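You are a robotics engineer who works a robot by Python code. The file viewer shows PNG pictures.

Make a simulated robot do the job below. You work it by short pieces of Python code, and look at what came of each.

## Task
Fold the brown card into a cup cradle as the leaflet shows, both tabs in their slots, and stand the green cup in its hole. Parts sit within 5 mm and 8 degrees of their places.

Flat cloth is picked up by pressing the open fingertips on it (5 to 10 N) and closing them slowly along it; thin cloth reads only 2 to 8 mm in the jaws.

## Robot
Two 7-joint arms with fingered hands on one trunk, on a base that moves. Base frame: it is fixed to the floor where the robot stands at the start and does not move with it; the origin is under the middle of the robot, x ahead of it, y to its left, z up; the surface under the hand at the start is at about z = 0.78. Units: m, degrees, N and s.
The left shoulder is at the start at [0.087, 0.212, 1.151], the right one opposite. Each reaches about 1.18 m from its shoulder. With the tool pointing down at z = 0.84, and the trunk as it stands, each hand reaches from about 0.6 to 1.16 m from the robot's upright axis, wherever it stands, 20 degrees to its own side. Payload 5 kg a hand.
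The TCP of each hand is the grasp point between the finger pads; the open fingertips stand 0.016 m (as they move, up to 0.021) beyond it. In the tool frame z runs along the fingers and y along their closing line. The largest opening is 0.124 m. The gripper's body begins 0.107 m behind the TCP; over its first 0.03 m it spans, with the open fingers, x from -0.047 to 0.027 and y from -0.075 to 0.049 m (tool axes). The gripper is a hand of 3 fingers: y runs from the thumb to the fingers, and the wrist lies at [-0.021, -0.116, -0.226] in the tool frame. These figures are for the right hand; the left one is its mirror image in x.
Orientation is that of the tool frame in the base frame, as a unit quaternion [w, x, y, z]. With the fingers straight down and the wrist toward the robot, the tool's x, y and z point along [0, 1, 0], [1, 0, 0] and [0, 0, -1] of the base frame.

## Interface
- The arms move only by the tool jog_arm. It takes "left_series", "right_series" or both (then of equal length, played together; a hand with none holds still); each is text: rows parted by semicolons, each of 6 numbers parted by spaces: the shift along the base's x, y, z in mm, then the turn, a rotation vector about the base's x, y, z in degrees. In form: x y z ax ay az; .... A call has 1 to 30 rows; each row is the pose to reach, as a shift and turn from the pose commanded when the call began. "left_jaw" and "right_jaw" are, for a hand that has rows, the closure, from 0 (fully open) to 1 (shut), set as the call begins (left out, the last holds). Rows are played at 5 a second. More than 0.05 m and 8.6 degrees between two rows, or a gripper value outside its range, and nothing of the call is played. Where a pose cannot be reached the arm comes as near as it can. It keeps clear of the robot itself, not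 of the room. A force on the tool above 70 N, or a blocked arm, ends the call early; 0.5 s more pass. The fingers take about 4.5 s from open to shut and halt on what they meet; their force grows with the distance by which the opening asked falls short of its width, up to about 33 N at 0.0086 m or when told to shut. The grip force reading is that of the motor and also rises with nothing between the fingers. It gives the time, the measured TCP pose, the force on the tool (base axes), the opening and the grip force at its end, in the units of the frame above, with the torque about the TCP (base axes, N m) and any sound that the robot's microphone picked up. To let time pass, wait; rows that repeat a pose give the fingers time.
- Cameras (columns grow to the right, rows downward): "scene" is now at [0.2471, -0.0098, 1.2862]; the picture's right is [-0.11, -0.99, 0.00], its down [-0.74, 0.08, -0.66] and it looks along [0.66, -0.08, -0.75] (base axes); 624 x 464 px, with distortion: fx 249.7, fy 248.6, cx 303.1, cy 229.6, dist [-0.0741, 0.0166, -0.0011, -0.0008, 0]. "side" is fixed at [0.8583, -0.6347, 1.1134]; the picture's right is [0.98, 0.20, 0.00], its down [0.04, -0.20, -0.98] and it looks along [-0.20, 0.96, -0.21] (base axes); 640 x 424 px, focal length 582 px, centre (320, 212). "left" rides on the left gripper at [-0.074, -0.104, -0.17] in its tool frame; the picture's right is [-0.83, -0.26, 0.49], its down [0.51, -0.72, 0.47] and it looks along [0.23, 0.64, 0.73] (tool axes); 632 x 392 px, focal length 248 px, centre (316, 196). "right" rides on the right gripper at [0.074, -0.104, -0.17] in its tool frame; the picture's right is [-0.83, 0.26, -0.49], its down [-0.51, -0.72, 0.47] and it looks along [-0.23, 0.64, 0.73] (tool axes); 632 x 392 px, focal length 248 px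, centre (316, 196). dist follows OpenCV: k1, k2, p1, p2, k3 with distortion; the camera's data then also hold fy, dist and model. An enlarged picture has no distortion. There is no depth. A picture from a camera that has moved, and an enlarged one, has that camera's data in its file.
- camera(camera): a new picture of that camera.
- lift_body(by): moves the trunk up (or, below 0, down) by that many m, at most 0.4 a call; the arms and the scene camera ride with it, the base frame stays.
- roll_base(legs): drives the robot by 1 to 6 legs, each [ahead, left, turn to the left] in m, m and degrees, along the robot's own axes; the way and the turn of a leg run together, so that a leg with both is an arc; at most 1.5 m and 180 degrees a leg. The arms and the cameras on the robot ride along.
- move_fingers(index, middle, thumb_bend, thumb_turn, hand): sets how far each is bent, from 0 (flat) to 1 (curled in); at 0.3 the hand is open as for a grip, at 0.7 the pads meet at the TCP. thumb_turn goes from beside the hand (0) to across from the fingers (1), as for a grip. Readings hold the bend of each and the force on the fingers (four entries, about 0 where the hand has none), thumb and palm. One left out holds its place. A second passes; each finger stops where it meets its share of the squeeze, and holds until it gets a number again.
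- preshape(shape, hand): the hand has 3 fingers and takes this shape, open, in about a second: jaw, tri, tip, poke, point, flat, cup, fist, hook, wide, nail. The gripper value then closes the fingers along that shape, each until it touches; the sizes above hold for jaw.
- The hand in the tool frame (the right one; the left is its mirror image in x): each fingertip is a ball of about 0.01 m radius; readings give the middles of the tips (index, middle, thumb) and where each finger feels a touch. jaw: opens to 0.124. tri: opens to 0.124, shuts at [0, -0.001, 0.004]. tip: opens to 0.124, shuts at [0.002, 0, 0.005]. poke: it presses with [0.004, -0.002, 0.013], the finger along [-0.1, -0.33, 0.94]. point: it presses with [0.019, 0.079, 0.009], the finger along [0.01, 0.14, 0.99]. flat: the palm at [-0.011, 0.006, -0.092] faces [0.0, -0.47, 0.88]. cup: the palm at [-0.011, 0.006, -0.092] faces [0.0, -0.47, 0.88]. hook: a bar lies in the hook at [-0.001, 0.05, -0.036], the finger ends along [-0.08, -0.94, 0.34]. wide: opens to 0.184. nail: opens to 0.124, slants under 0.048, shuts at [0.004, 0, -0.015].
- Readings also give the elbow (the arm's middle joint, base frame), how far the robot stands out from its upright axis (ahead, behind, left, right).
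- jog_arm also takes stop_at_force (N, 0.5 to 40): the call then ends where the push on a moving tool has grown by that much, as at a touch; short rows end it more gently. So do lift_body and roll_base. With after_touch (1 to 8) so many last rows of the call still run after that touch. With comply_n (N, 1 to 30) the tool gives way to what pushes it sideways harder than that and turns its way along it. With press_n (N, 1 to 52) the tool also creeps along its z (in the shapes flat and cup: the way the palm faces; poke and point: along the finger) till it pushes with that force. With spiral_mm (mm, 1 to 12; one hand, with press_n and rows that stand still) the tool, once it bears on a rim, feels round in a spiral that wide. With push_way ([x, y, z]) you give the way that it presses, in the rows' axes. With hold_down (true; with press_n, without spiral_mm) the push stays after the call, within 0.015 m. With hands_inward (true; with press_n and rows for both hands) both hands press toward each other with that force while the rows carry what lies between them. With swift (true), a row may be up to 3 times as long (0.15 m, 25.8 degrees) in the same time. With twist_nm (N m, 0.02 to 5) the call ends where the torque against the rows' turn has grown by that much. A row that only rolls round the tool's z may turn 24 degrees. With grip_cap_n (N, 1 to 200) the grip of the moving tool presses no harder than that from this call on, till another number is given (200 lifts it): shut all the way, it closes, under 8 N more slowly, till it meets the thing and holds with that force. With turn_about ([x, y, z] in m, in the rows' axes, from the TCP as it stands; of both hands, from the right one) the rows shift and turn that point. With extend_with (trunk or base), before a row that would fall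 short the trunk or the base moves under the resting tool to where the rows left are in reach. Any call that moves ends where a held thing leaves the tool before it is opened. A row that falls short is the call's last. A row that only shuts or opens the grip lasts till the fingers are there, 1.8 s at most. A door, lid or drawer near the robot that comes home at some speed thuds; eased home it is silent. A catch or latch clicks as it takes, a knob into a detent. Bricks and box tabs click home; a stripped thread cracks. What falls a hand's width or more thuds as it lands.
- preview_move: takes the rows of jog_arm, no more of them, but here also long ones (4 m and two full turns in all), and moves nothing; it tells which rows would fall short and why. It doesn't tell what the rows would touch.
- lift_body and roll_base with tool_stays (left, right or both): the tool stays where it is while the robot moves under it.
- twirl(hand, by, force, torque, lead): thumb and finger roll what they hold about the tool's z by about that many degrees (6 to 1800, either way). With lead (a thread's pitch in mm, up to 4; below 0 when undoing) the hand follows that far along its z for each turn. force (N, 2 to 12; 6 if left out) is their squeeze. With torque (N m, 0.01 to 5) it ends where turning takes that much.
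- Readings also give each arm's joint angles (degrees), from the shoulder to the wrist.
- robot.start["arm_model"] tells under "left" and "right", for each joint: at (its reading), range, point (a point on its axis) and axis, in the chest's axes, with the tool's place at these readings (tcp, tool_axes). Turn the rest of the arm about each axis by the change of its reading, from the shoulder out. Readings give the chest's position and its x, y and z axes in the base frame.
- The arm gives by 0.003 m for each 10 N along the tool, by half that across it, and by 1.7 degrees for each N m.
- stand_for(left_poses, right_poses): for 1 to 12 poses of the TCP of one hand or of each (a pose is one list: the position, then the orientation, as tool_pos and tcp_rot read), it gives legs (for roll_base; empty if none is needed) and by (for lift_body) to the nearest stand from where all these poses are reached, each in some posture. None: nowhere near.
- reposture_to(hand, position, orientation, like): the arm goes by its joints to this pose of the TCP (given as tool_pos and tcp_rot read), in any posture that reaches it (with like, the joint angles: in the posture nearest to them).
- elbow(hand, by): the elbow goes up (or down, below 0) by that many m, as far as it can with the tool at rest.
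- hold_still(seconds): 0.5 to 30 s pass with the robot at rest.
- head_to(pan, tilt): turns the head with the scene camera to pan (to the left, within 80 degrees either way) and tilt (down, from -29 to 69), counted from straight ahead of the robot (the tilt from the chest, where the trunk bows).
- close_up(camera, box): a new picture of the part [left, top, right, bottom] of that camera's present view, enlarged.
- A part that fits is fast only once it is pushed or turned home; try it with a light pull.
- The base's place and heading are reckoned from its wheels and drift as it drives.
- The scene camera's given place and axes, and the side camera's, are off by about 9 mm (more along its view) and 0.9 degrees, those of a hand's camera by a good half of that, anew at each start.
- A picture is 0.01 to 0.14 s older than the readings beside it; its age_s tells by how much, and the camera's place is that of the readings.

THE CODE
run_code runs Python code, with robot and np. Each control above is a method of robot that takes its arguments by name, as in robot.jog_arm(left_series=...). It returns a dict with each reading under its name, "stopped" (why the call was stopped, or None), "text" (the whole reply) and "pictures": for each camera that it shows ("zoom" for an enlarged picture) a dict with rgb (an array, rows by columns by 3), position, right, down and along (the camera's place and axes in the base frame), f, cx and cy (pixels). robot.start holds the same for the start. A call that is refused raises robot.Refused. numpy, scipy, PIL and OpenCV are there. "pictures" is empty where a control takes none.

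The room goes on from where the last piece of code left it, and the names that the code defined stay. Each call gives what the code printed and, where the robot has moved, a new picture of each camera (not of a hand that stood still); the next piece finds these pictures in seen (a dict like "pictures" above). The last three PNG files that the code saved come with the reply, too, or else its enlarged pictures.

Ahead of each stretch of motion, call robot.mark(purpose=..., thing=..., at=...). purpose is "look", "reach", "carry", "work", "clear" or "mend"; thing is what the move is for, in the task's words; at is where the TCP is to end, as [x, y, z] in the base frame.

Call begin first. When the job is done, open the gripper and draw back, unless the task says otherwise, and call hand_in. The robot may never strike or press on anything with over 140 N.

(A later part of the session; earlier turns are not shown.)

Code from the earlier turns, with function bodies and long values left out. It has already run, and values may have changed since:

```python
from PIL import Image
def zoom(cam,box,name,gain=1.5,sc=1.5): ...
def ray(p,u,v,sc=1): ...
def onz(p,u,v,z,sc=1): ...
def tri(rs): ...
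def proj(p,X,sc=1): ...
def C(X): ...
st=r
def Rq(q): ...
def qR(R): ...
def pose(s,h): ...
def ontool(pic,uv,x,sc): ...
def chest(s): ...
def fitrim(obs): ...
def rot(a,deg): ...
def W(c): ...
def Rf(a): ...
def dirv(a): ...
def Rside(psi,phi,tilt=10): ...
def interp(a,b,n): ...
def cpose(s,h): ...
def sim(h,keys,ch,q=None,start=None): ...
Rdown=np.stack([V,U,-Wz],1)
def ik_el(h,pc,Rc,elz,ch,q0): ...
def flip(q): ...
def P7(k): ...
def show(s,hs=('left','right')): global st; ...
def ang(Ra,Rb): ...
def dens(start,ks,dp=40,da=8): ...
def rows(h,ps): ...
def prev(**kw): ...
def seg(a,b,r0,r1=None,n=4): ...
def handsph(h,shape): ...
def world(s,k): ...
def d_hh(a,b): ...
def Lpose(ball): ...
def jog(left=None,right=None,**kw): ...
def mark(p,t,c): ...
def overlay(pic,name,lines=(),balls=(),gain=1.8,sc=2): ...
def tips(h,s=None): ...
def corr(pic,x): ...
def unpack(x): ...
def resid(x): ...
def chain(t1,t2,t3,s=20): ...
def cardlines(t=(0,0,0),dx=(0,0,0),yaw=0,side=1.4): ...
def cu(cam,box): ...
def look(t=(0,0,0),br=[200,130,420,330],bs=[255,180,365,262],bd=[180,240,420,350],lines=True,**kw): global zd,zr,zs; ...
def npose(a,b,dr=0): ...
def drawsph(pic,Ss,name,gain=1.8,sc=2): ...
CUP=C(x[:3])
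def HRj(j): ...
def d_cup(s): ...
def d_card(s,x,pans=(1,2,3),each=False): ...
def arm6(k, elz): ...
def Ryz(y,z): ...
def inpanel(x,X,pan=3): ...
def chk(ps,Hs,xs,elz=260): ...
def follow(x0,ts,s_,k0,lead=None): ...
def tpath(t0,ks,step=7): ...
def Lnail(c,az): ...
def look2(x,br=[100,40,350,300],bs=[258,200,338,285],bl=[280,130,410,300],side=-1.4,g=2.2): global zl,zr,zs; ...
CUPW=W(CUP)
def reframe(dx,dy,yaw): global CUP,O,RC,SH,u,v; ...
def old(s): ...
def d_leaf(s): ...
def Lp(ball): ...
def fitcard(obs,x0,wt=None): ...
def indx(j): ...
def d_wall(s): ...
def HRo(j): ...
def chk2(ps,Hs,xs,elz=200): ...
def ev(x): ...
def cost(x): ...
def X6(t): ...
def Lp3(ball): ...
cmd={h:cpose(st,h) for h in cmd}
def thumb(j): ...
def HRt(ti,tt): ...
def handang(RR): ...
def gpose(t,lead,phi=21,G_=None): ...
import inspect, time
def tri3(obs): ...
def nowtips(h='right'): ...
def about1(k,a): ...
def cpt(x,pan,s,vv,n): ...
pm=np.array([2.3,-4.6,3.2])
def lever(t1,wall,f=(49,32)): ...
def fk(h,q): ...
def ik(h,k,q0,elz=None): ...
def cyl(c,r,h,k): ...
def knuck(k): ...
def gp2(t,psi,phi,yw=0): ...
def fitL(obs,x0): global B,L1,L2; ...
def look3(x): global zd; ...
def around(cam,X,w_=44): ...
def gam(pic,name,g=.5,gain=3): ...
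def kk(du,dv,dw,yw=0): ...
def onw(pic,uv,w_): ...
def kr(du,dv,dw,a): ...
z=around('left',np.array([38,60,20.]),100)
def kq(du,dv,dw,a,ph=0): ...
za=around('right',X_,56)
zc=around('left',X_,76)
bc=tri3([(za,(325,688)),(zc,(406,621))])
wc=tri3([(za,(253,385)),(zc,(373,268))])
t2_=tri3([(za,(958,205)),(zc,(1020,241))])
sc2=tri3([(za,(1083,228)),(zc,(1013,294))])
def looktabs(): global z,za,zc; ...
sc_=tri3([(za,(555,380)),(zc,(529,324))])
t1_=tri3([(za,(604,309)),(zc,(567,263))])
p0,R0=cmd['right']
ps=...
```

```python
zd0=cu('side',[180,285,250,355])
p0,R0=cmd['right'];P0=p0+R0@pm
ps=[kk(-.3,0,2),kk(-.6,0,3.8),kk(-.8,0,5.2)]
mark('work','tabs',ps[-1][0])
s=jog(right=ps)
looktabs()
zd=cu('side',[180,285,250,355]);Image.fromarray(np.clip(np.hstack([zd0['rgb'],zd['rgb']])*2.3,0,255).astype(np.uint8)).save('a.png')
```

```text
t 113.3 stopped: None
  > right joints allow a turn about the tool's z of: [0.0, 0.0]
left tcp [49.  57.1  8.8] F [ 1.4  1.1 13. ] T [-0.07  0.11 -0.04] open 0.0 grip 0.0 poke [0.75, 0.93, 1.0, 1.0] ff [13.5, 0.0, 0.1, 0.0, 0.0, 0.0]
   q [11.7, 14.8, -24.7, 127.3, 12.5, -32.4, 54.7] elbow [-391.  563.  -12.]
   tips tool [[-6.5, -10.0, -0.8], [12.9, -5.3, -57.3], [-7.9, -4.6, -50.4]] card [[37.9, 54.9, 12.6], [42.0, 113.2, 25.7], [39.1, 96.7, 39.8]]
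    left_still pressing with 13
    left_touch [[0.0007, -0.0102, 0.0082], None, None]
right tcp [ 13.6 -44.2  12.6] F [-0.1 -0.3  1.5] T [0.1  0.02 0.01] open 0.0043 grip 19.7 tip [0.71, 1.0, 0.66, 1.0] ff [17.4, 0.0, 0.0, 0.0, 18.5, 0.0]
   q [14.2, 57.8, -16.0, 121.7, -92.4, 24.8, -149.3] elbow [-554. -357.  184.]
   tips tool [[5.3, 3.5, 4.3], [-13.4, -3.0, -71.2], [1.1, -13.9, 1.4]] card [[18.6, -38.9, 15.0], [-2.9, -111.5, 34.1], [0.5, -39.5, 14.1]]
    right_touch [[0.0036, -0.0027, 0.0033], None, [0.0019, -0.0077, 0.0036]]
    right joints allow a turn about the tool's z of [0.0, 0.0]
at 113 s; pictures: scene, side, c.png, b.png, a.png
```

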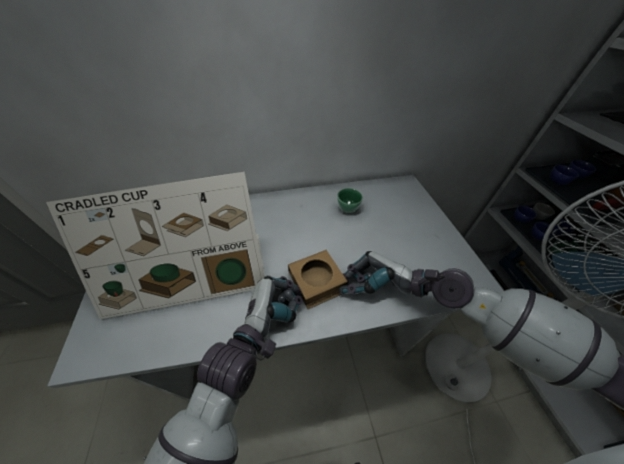

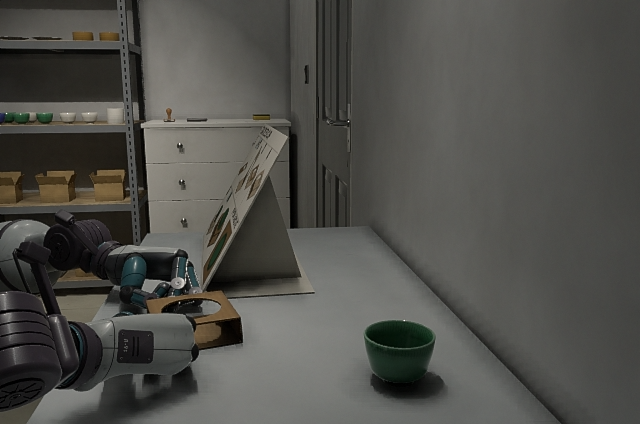

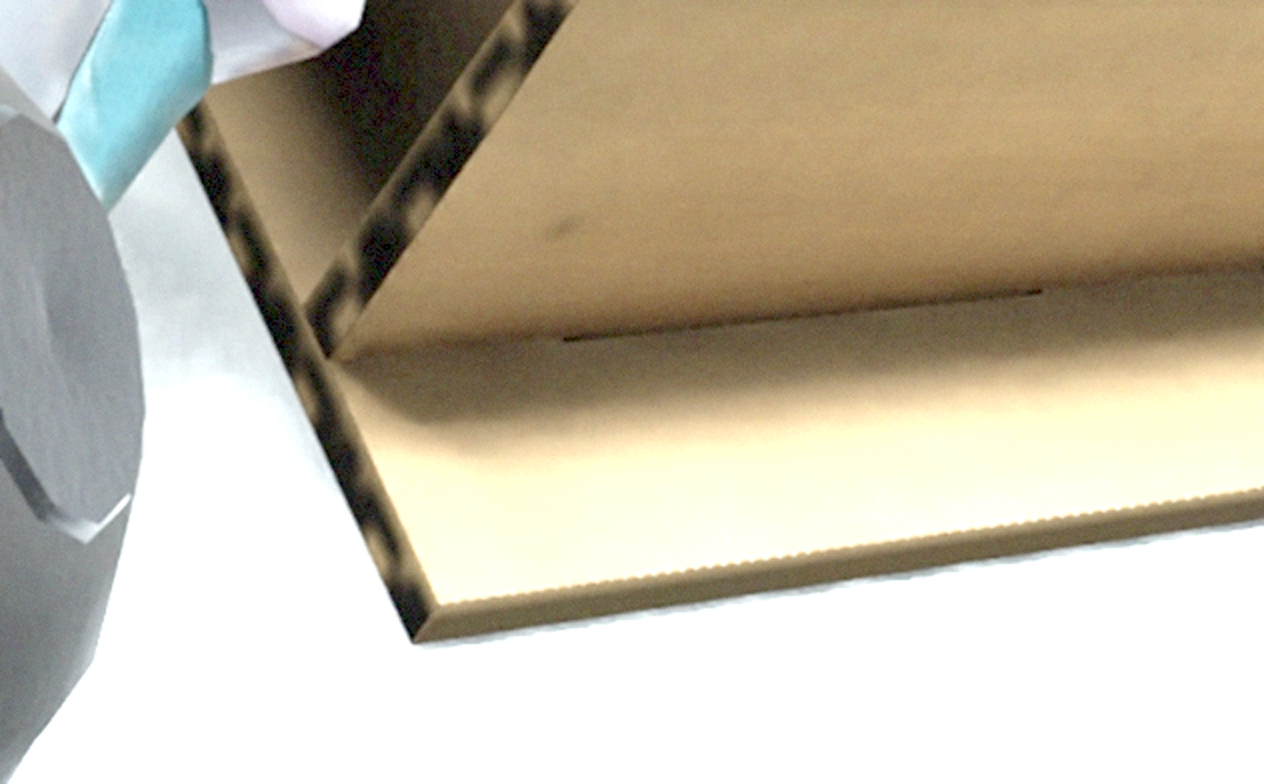

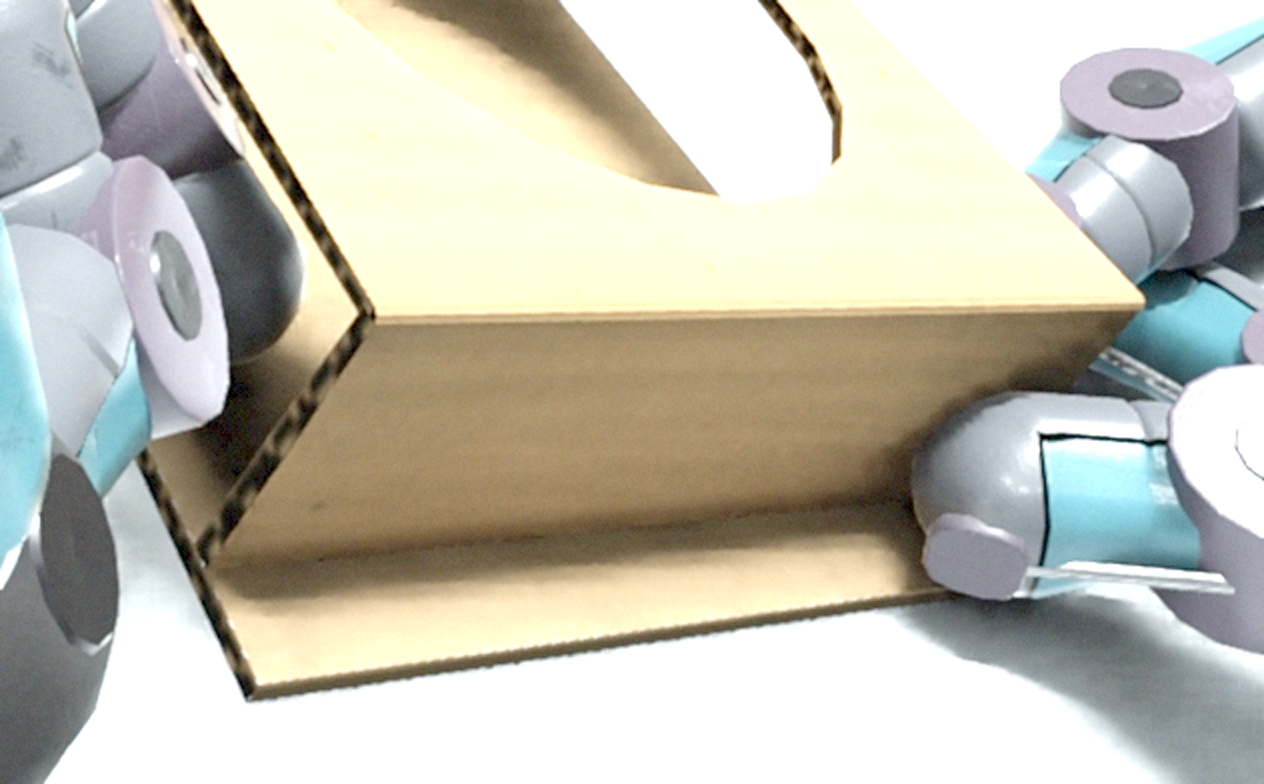

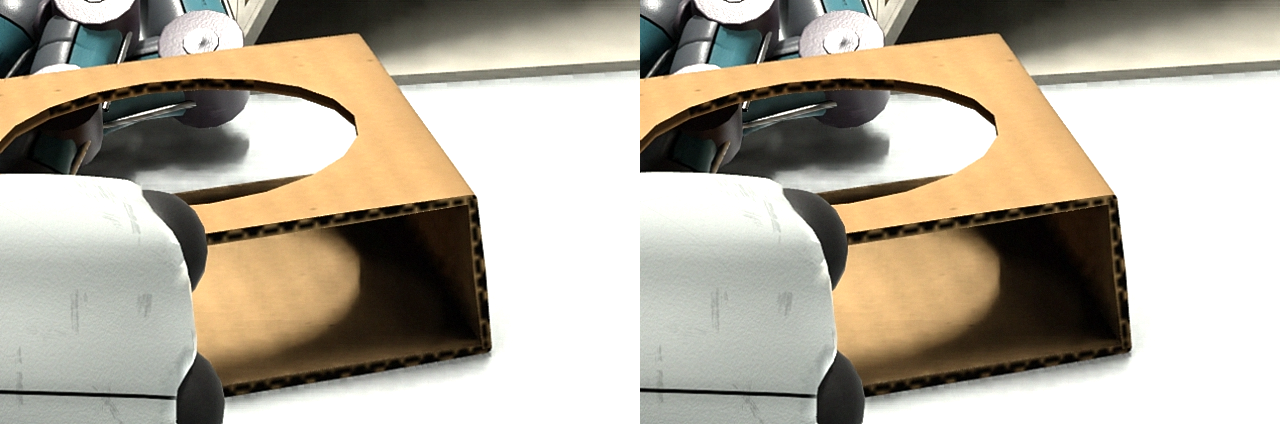

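```python
p0,R0=cmd['right'];P0=p0+R0@pm
ps=[kk(0,0,1.6),kk(0,0,3)]
mark('work','tabs',ps[-1][0])
s=jog(right=ps)
looktabs()
zd=cu('side',[180,285,250,355]);Image.fromarray(np.clip(np.hstack([zd0['rgb'],zd['rgb']])*2.3,0,255).astype(np.uint8)).save('a.png')
```

```text
t 114.0 stopped: None
  > right joints allow a turn about the tool's z of: [0.0, 0.0]
left tcp [48.1 57.5  9. ] F [ 1.7  1.  12.7] T [-0.07  0.12  0.01] open 0.0 grip 0.1 poke [0.75, 0.93, 1.0, 1.0] ff [12.9, 0.0, 0.1, 0.0, 0.0, 0.0]
   q [11.7, 14.8, -24.7, 127.3, 12.5, -32.4, 54.7] elbow [-391.  563.  -12.]
   tips tool [[-6.5, -10.0, -0.8], [12.9, -5.3, -57.3], [-7.9, -4.6, -50.4]] card [[36.9, 55.2, 12.8], [41.1, 113.5, 26.0], [38.2, 97.0, 40.1]]
    left_still pressing with 13
    left_touch [[0.0004, -0.0099, 0.0093], None, None]
right tcp [ 15.2 -44.8  16.5] F [-1.1  1.   0.9] T [0.07 0.06 0.06] open 0.0041 grip 20.0 tip [0.71, 1.0, 0.66, 1.0] ff [16.6, 0.1, 0.0, 0.1, 17.6, 0.0]
   q [14.3, 58.0, -15.9, 122.0, -92.9, 24.9, -148.4] elbow [-555. -357.  184.]
   tips tool [[5.3, 3.5, 4.3], [-13.4, -3.0, -71.2], [1.1, -13.9, 1.4]] card [[20.2, -39.5, 18.9], [-1.4, -112.0, 38.2], [2.1, -40.0, 18.0]]
    right_touch [[0.0028, -0.0035, 0.0029], None, [0.0027, -0.0055, 0.0046]]
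    right joints allow a turn about the tool's z of [0.0, 0.0]
at 114 s; pictures: scene, right, side, c.png, b.png, a.png
```

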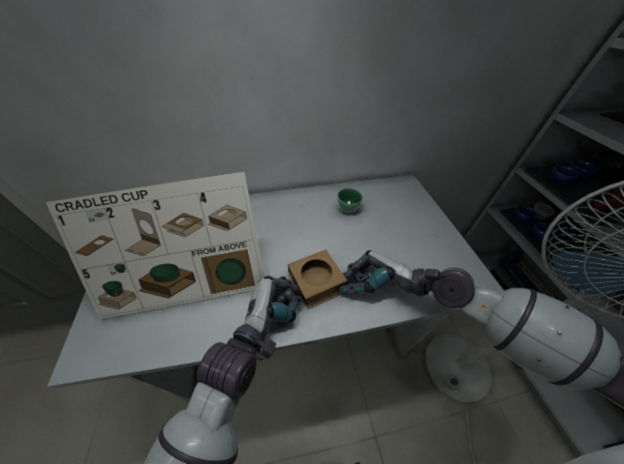

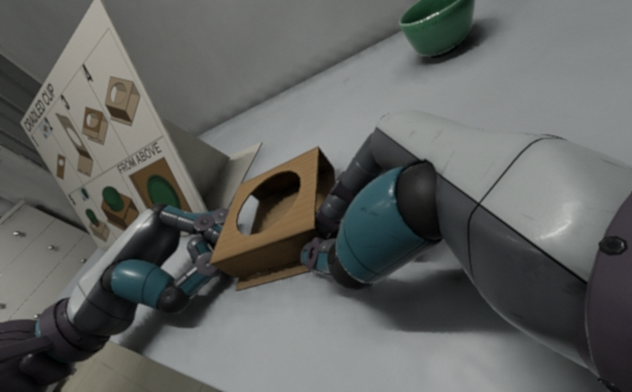

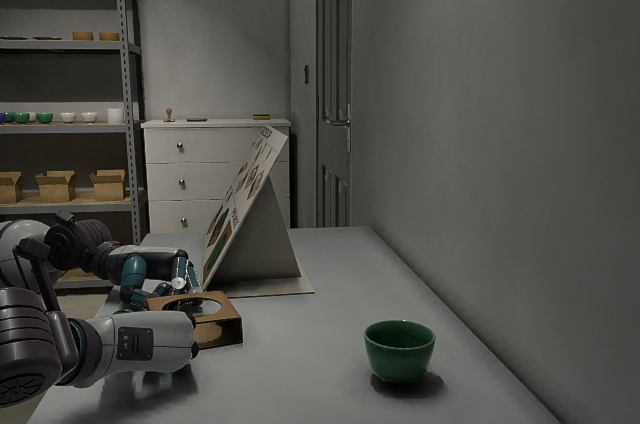

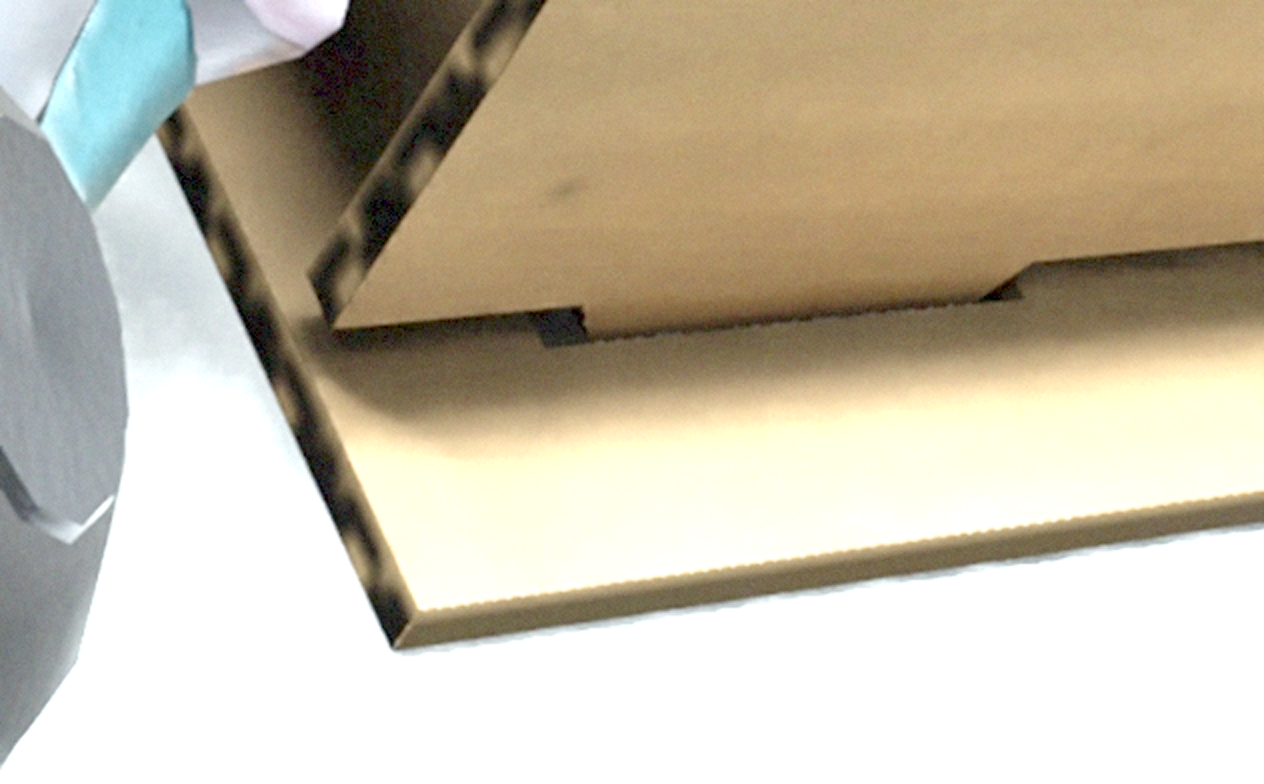

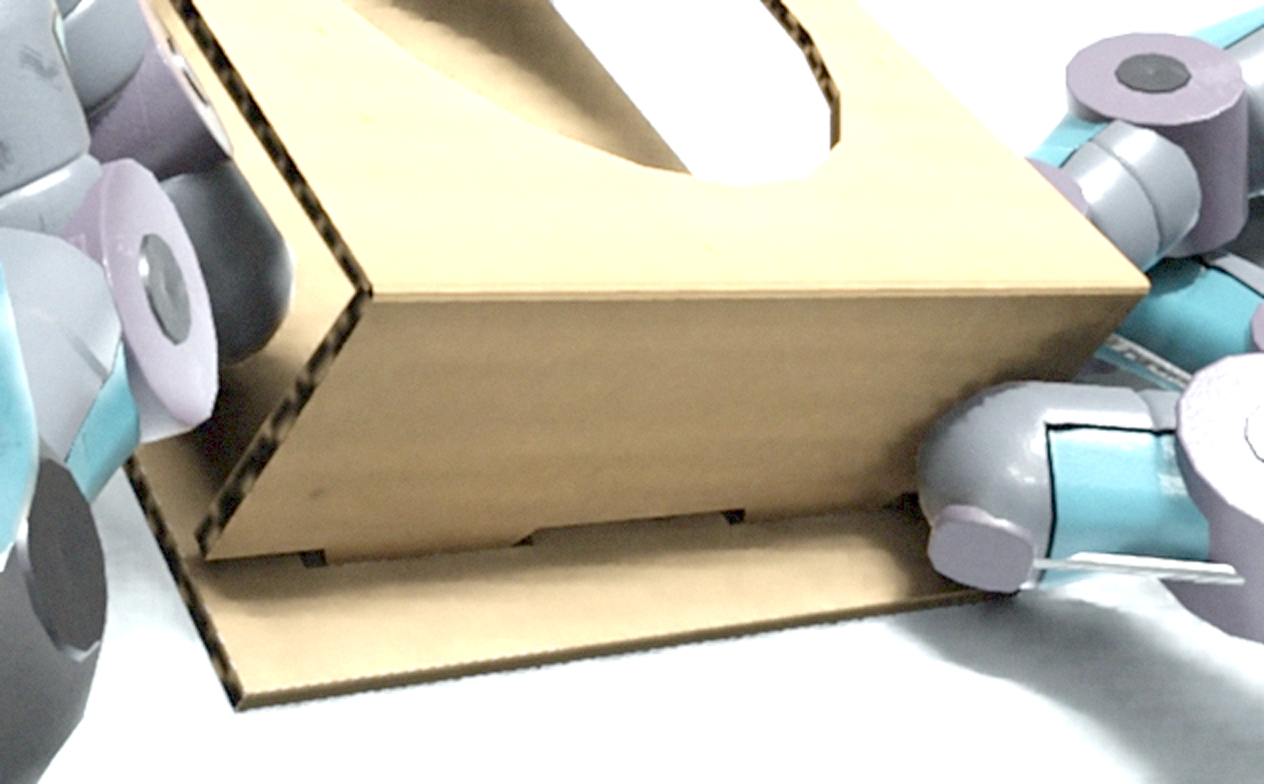

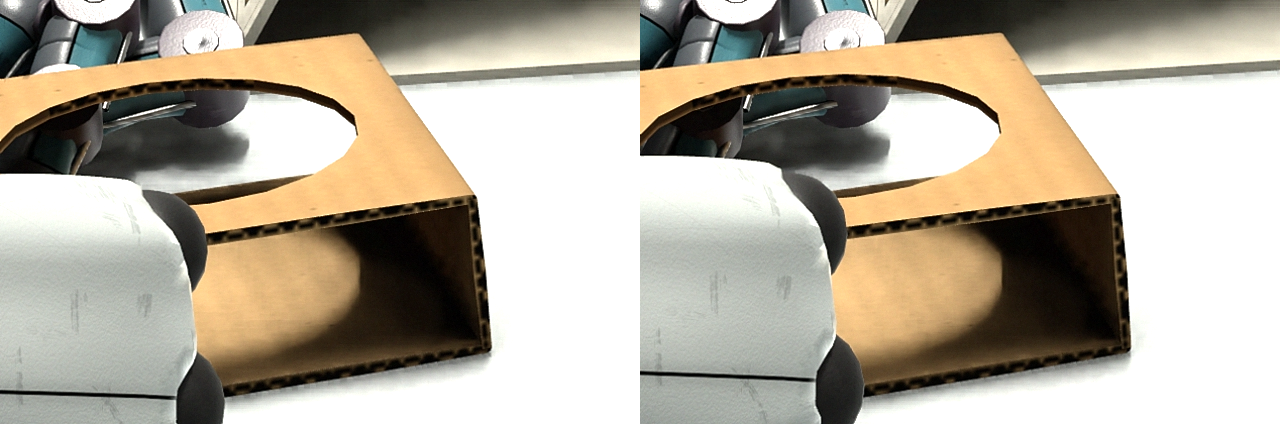

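```python
p0,R0=cmd['right'];P0=p0+R0@pm
ps=[kk(.2,.6,-1.3),kk(.3,.9,-2.6),kk(.3,.9,-3.8),kk(.3,.7,-4.8)]
mark('work','tabs',ps[-1][0])
s=jog(right=ps)
looktabs()
```

```text
t 115.3 stopped: None
  > right joints allow a turn about the tool's z of: [0.0, 0.0]
  > heard: click, click
left tcp [47.8 57.7  9.1] F [ 0.   1.1 13.2] T [-0.07  0.14  0.02] open 0.0 grip 0.1 poke [0.74, 0.93, 1.0, 1.0] ff [13.4, 0.0, 0.0, 0.0, 0.0, 0.0]
   q [11.7, 14.9, -24.7, 127.3, 12.5, -32.4, 54.7] elbow [-391.  563.  -12.]
   tips tool [[-6.5, -10.0, -0.8], [12.9, -5.3, -57.3], [-7.9, -4.6, -50.4]] card [[36.7, 55.4, 12.9], [40.7, 113.7, 26.0], [37.9, 97.2, 40.1]]
    left_still pressing with 13
    left_touch [[-0.0007, -0.0102, 0.0087], None, None]
right tcp [ 15.1 -43.8  13.6] F [ 0.6 -0.9  3.5] T [0.1  0.02 0.01] open 0.0043 grip 20.4 tip [0.71, 1.0, 0.66, 1.0] ff [17.9, 0.1, 0.1, 0.0, 19.3, 0.0]
   q [14.2, 57.8, -16.0, 121.6, -92.5, 24.8, -149.2] elbow [-550. -355.  183.]
   tips tool [[5.3, 3.5, 4.3], [-13.4, -3.0, -71.2], [1.1, -13.9, 1.4]] card [[20.1, -38.5, 16.0], [-1.6, -111.0, 35.0], [2.0, -39.0, 15.1]]
    right_touch [[0.0032, -0.0037, 0.0033], None, [0.0028, -0.0067, 0.0054]]
    right joints allow a turn about the tool's z of [0.0, 0.0]
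at 115 s; pictures: scene, right, side, a.png, c.png, b.png
```

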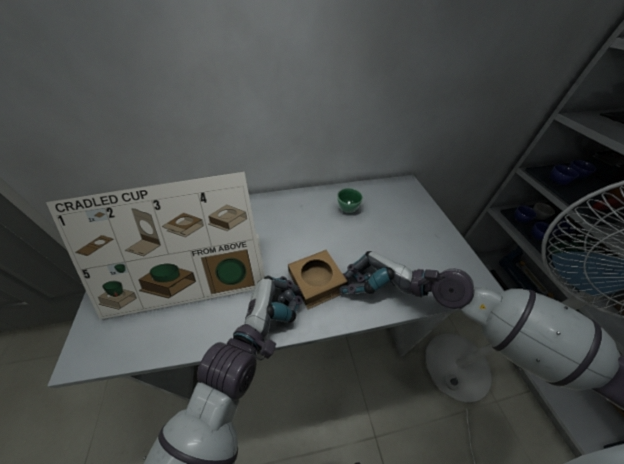

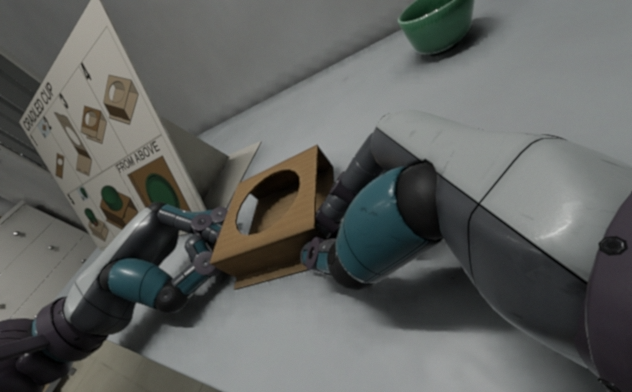

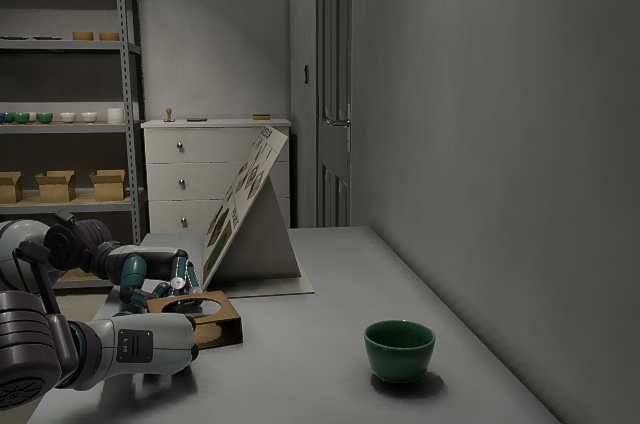

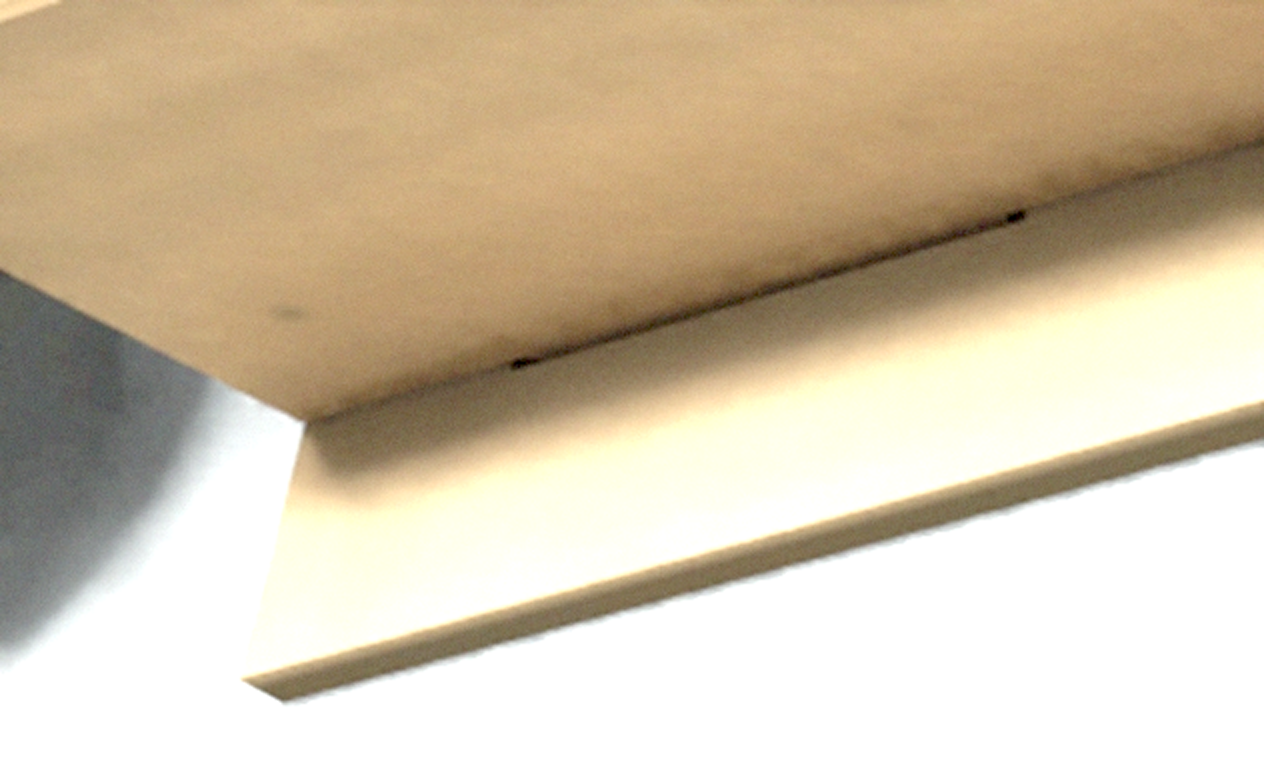

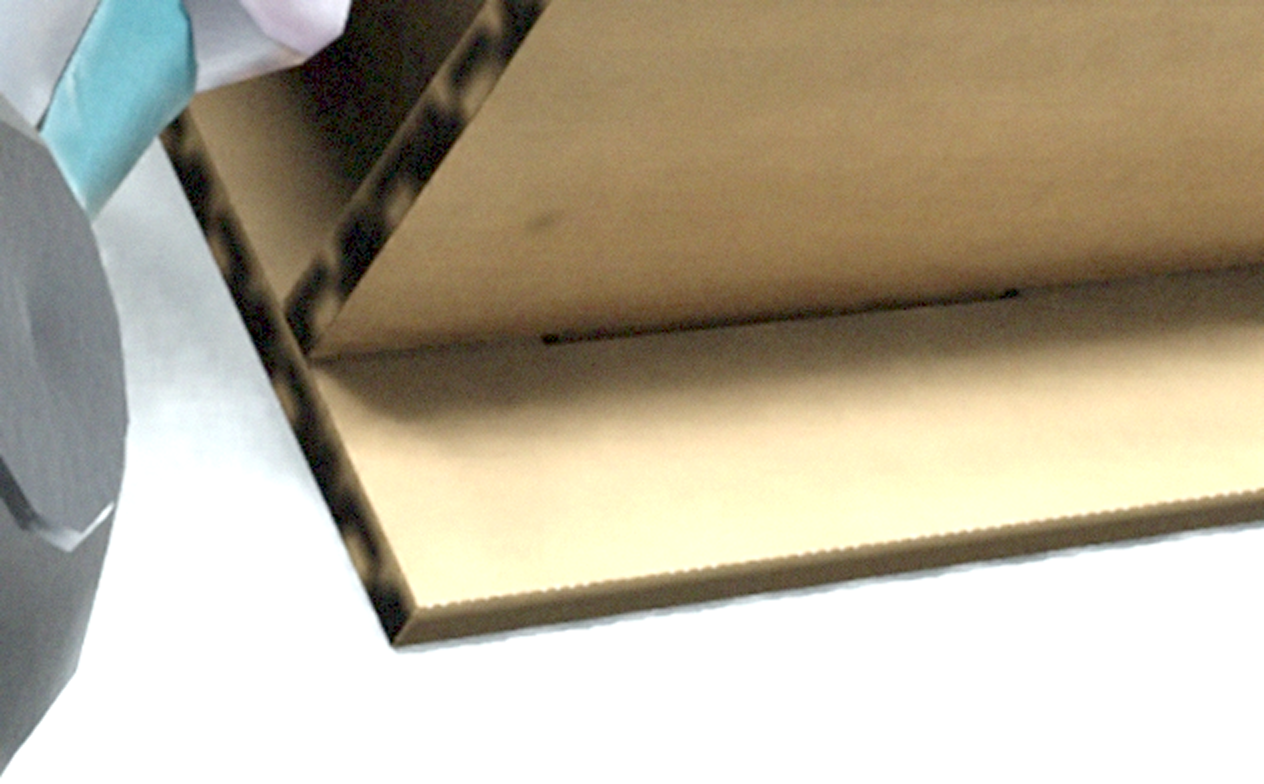

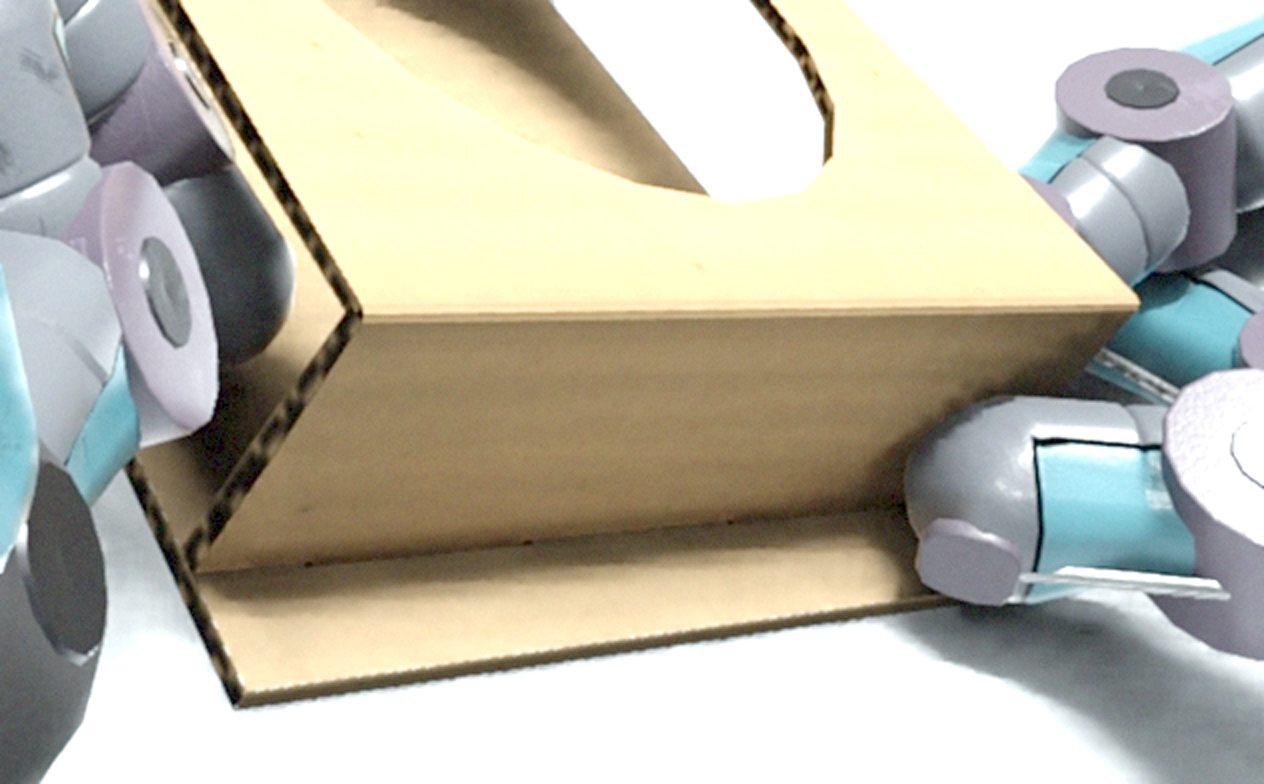

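```python
p0,R0=cmd['right'];P0=p0+R0@pm
ps=[kk(0,0,0),kk(0,-1,1.5)]
mark('clear','brown card',ps[-1][0])
s=jog(right=ps,right_jaw=.89)
looktabs()
zd=cu('side',[180,285,250,355]);Image.fromarray(np.clip(np.hstack([zd0['rgb'],zd['rgb']])*2.3,0,255).astype(np.uint8)).save('a.png')
```

```text
t 116.9 stopped: None
  > right joints allow a turn about the tool's z of: [0.0, 0.0]
left tcp [47.5 57.6  9.1] F [-0.2  1.5 13. ] T [-0.08  0.13  0.  ] open 0.0 grip 0.0 poke [0.74, 0.93, 1.0, 1.0] ff [13.0, 0.0, 0.1, 0.0, 0.1, 0.1]
   q [11.7, 14.9, -24.7, 127.3, 12.5, -32.4, 54.7] elbow [-391.  563.  -12.]
   tips tool [[-5.4, -9.3, -0.6], [12.9, -5.3, -57.3], [-7.9, -4.6, -50.4]] card [[37.3, 55.7, 12.0], [40.5, 113.7, 26.1], [37.7, 97.1, 40.2]]
    left_still pressing with 13
    left_touch [[0.0008, -0.0101, 0.0092], None, None]
right tcp [ 14.7 -44.8  14. ] F [-0.9 -0.   0.7] T [ 0.03 -0.04  0.02] open 0.0118 grip 0.1 tip [0.65, 0.96, 0.66, 1.0] ff [1.8, 0.0, 0.1, 0.0, 0.1, 0.0]
   q [14.1, 58.0, -15.9, 121.8, -92.7, 24.7, -149.1] elbow [-552. -356.  186.]
   tips tool [[2.4, 14.6, 4.6], [-12.2, -3.6, -63.1], [0.0, -18.4, 3.6]] card [[30.0, -43.1, 12.8], [-1.1, -104.2, 33.0], [-2.6, -37.6, 13.8]]
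    right_touch [[-0.0048, 0.0165, 0.0151], None, None]
    right joints allow a turn about the tool's z of [0.0, 0.0]
at 117 s; pictures: scene, right, side, c.png, b.png, a.png
```

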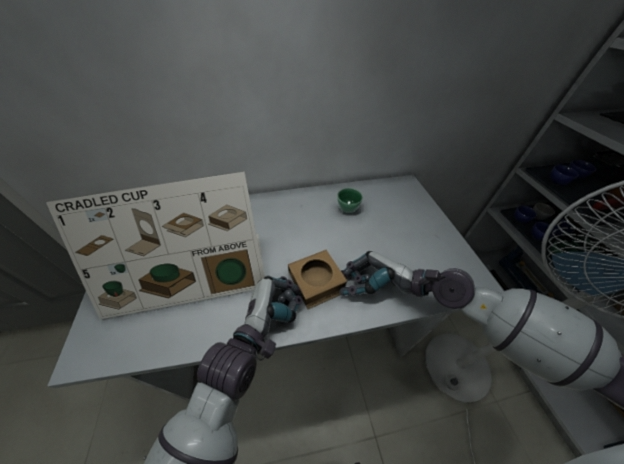

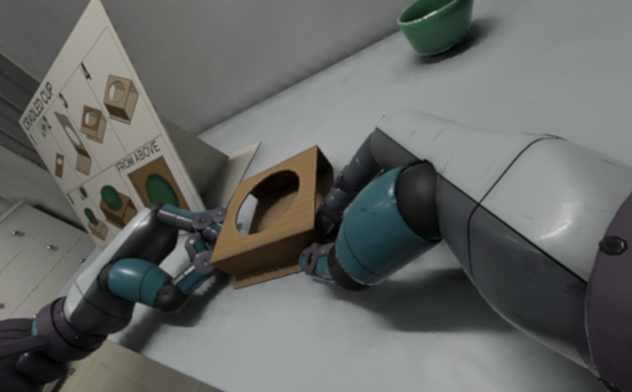

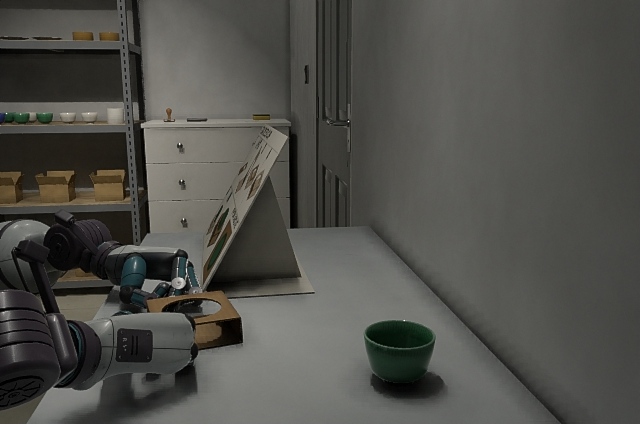

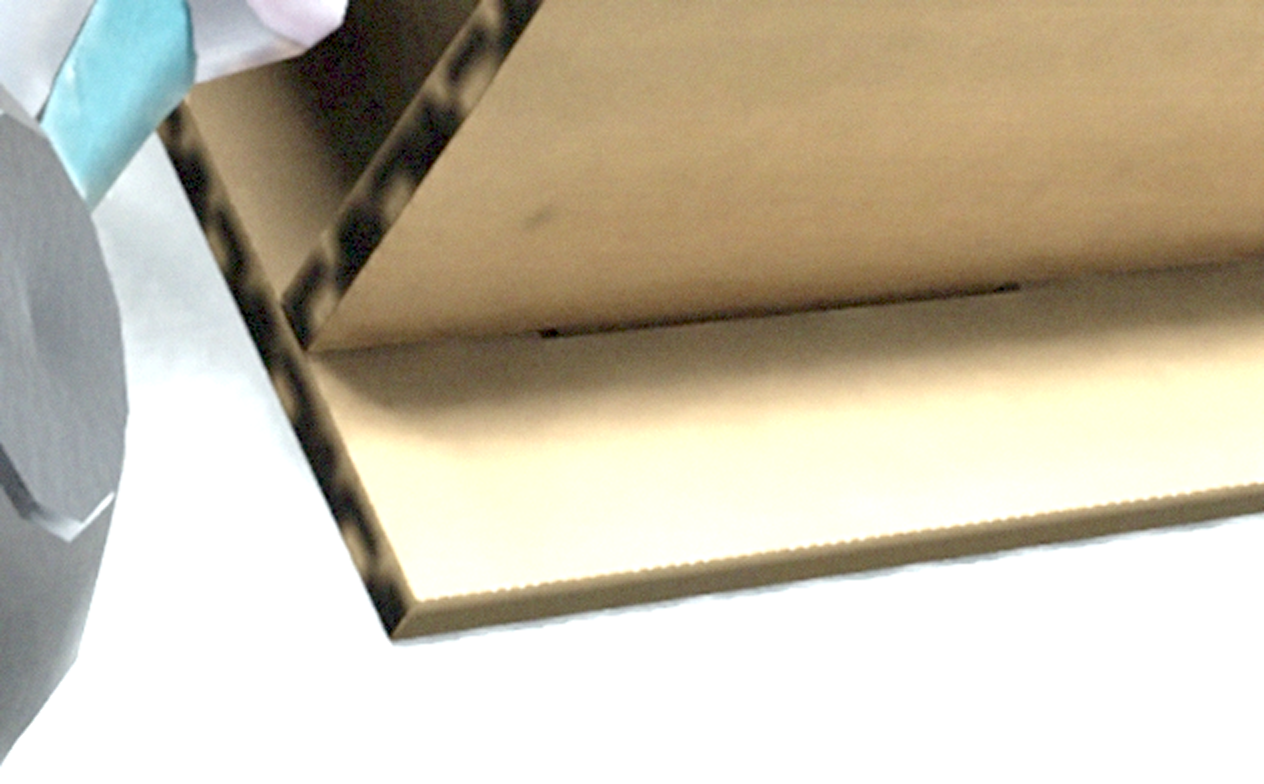

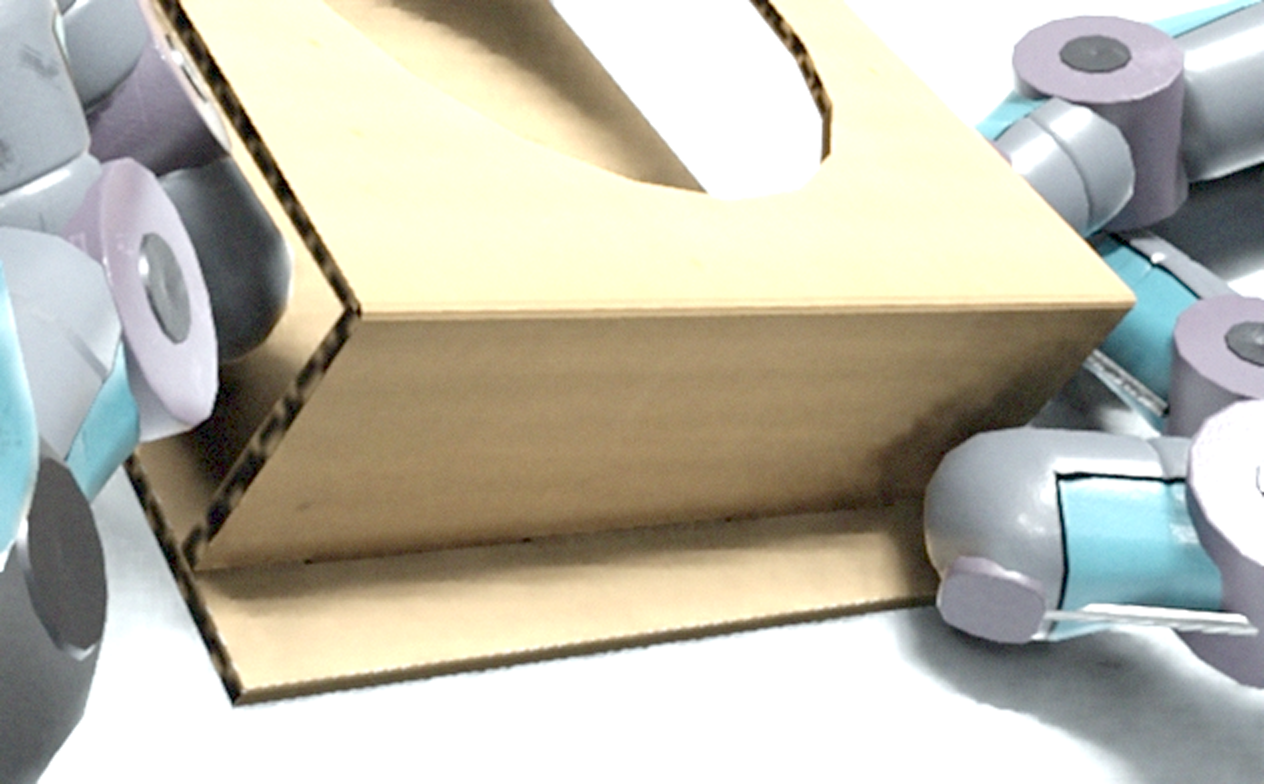

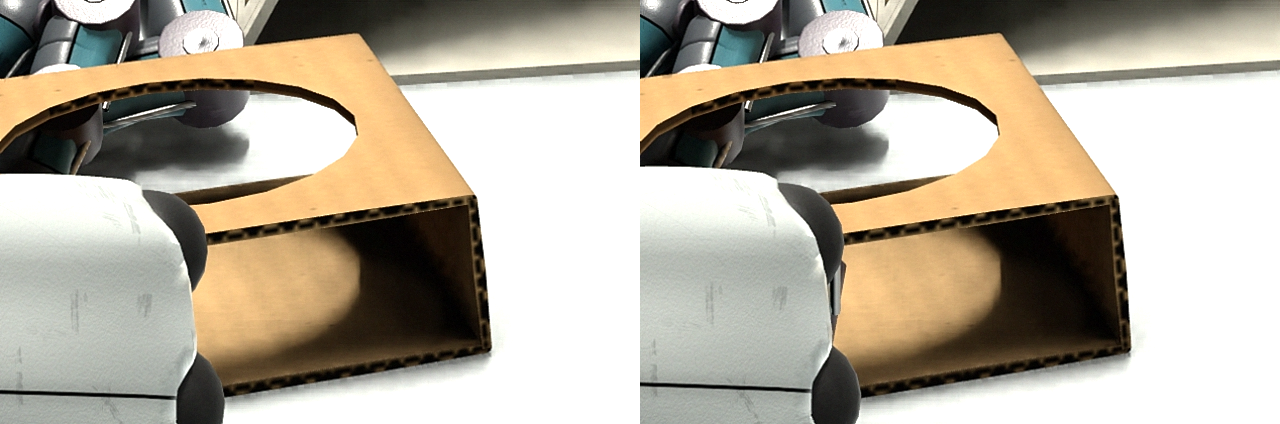

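```python
look3(np.r_[-1,5,.5,92.5,87.5,92.5])
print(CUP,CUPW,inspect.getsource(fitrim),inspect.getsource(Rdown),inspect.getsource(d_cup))
def ring(c,r,n=40): return [np.array(c)+r*np.array([np.cos(a),np.sin(a),0]) for a in np.linspace(0,2*np.pi,n)]
zk=cu('side',[335,305,465,391]);overlay(zk,'c.png',[ring([CUP[0],CUP[1],54.5],41.25),ring([CUP[0],CUP[1],-3],22)],[],3)
```

```text
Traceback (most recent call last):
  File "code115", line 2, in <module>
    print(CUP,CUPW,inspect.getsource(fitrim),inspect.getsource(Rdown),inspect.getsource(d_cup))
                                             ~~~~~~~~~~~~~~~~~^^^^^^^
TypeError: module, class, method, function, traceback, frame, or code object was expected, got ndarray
at 117 s; pictures: b.png, c.png, a.png
```

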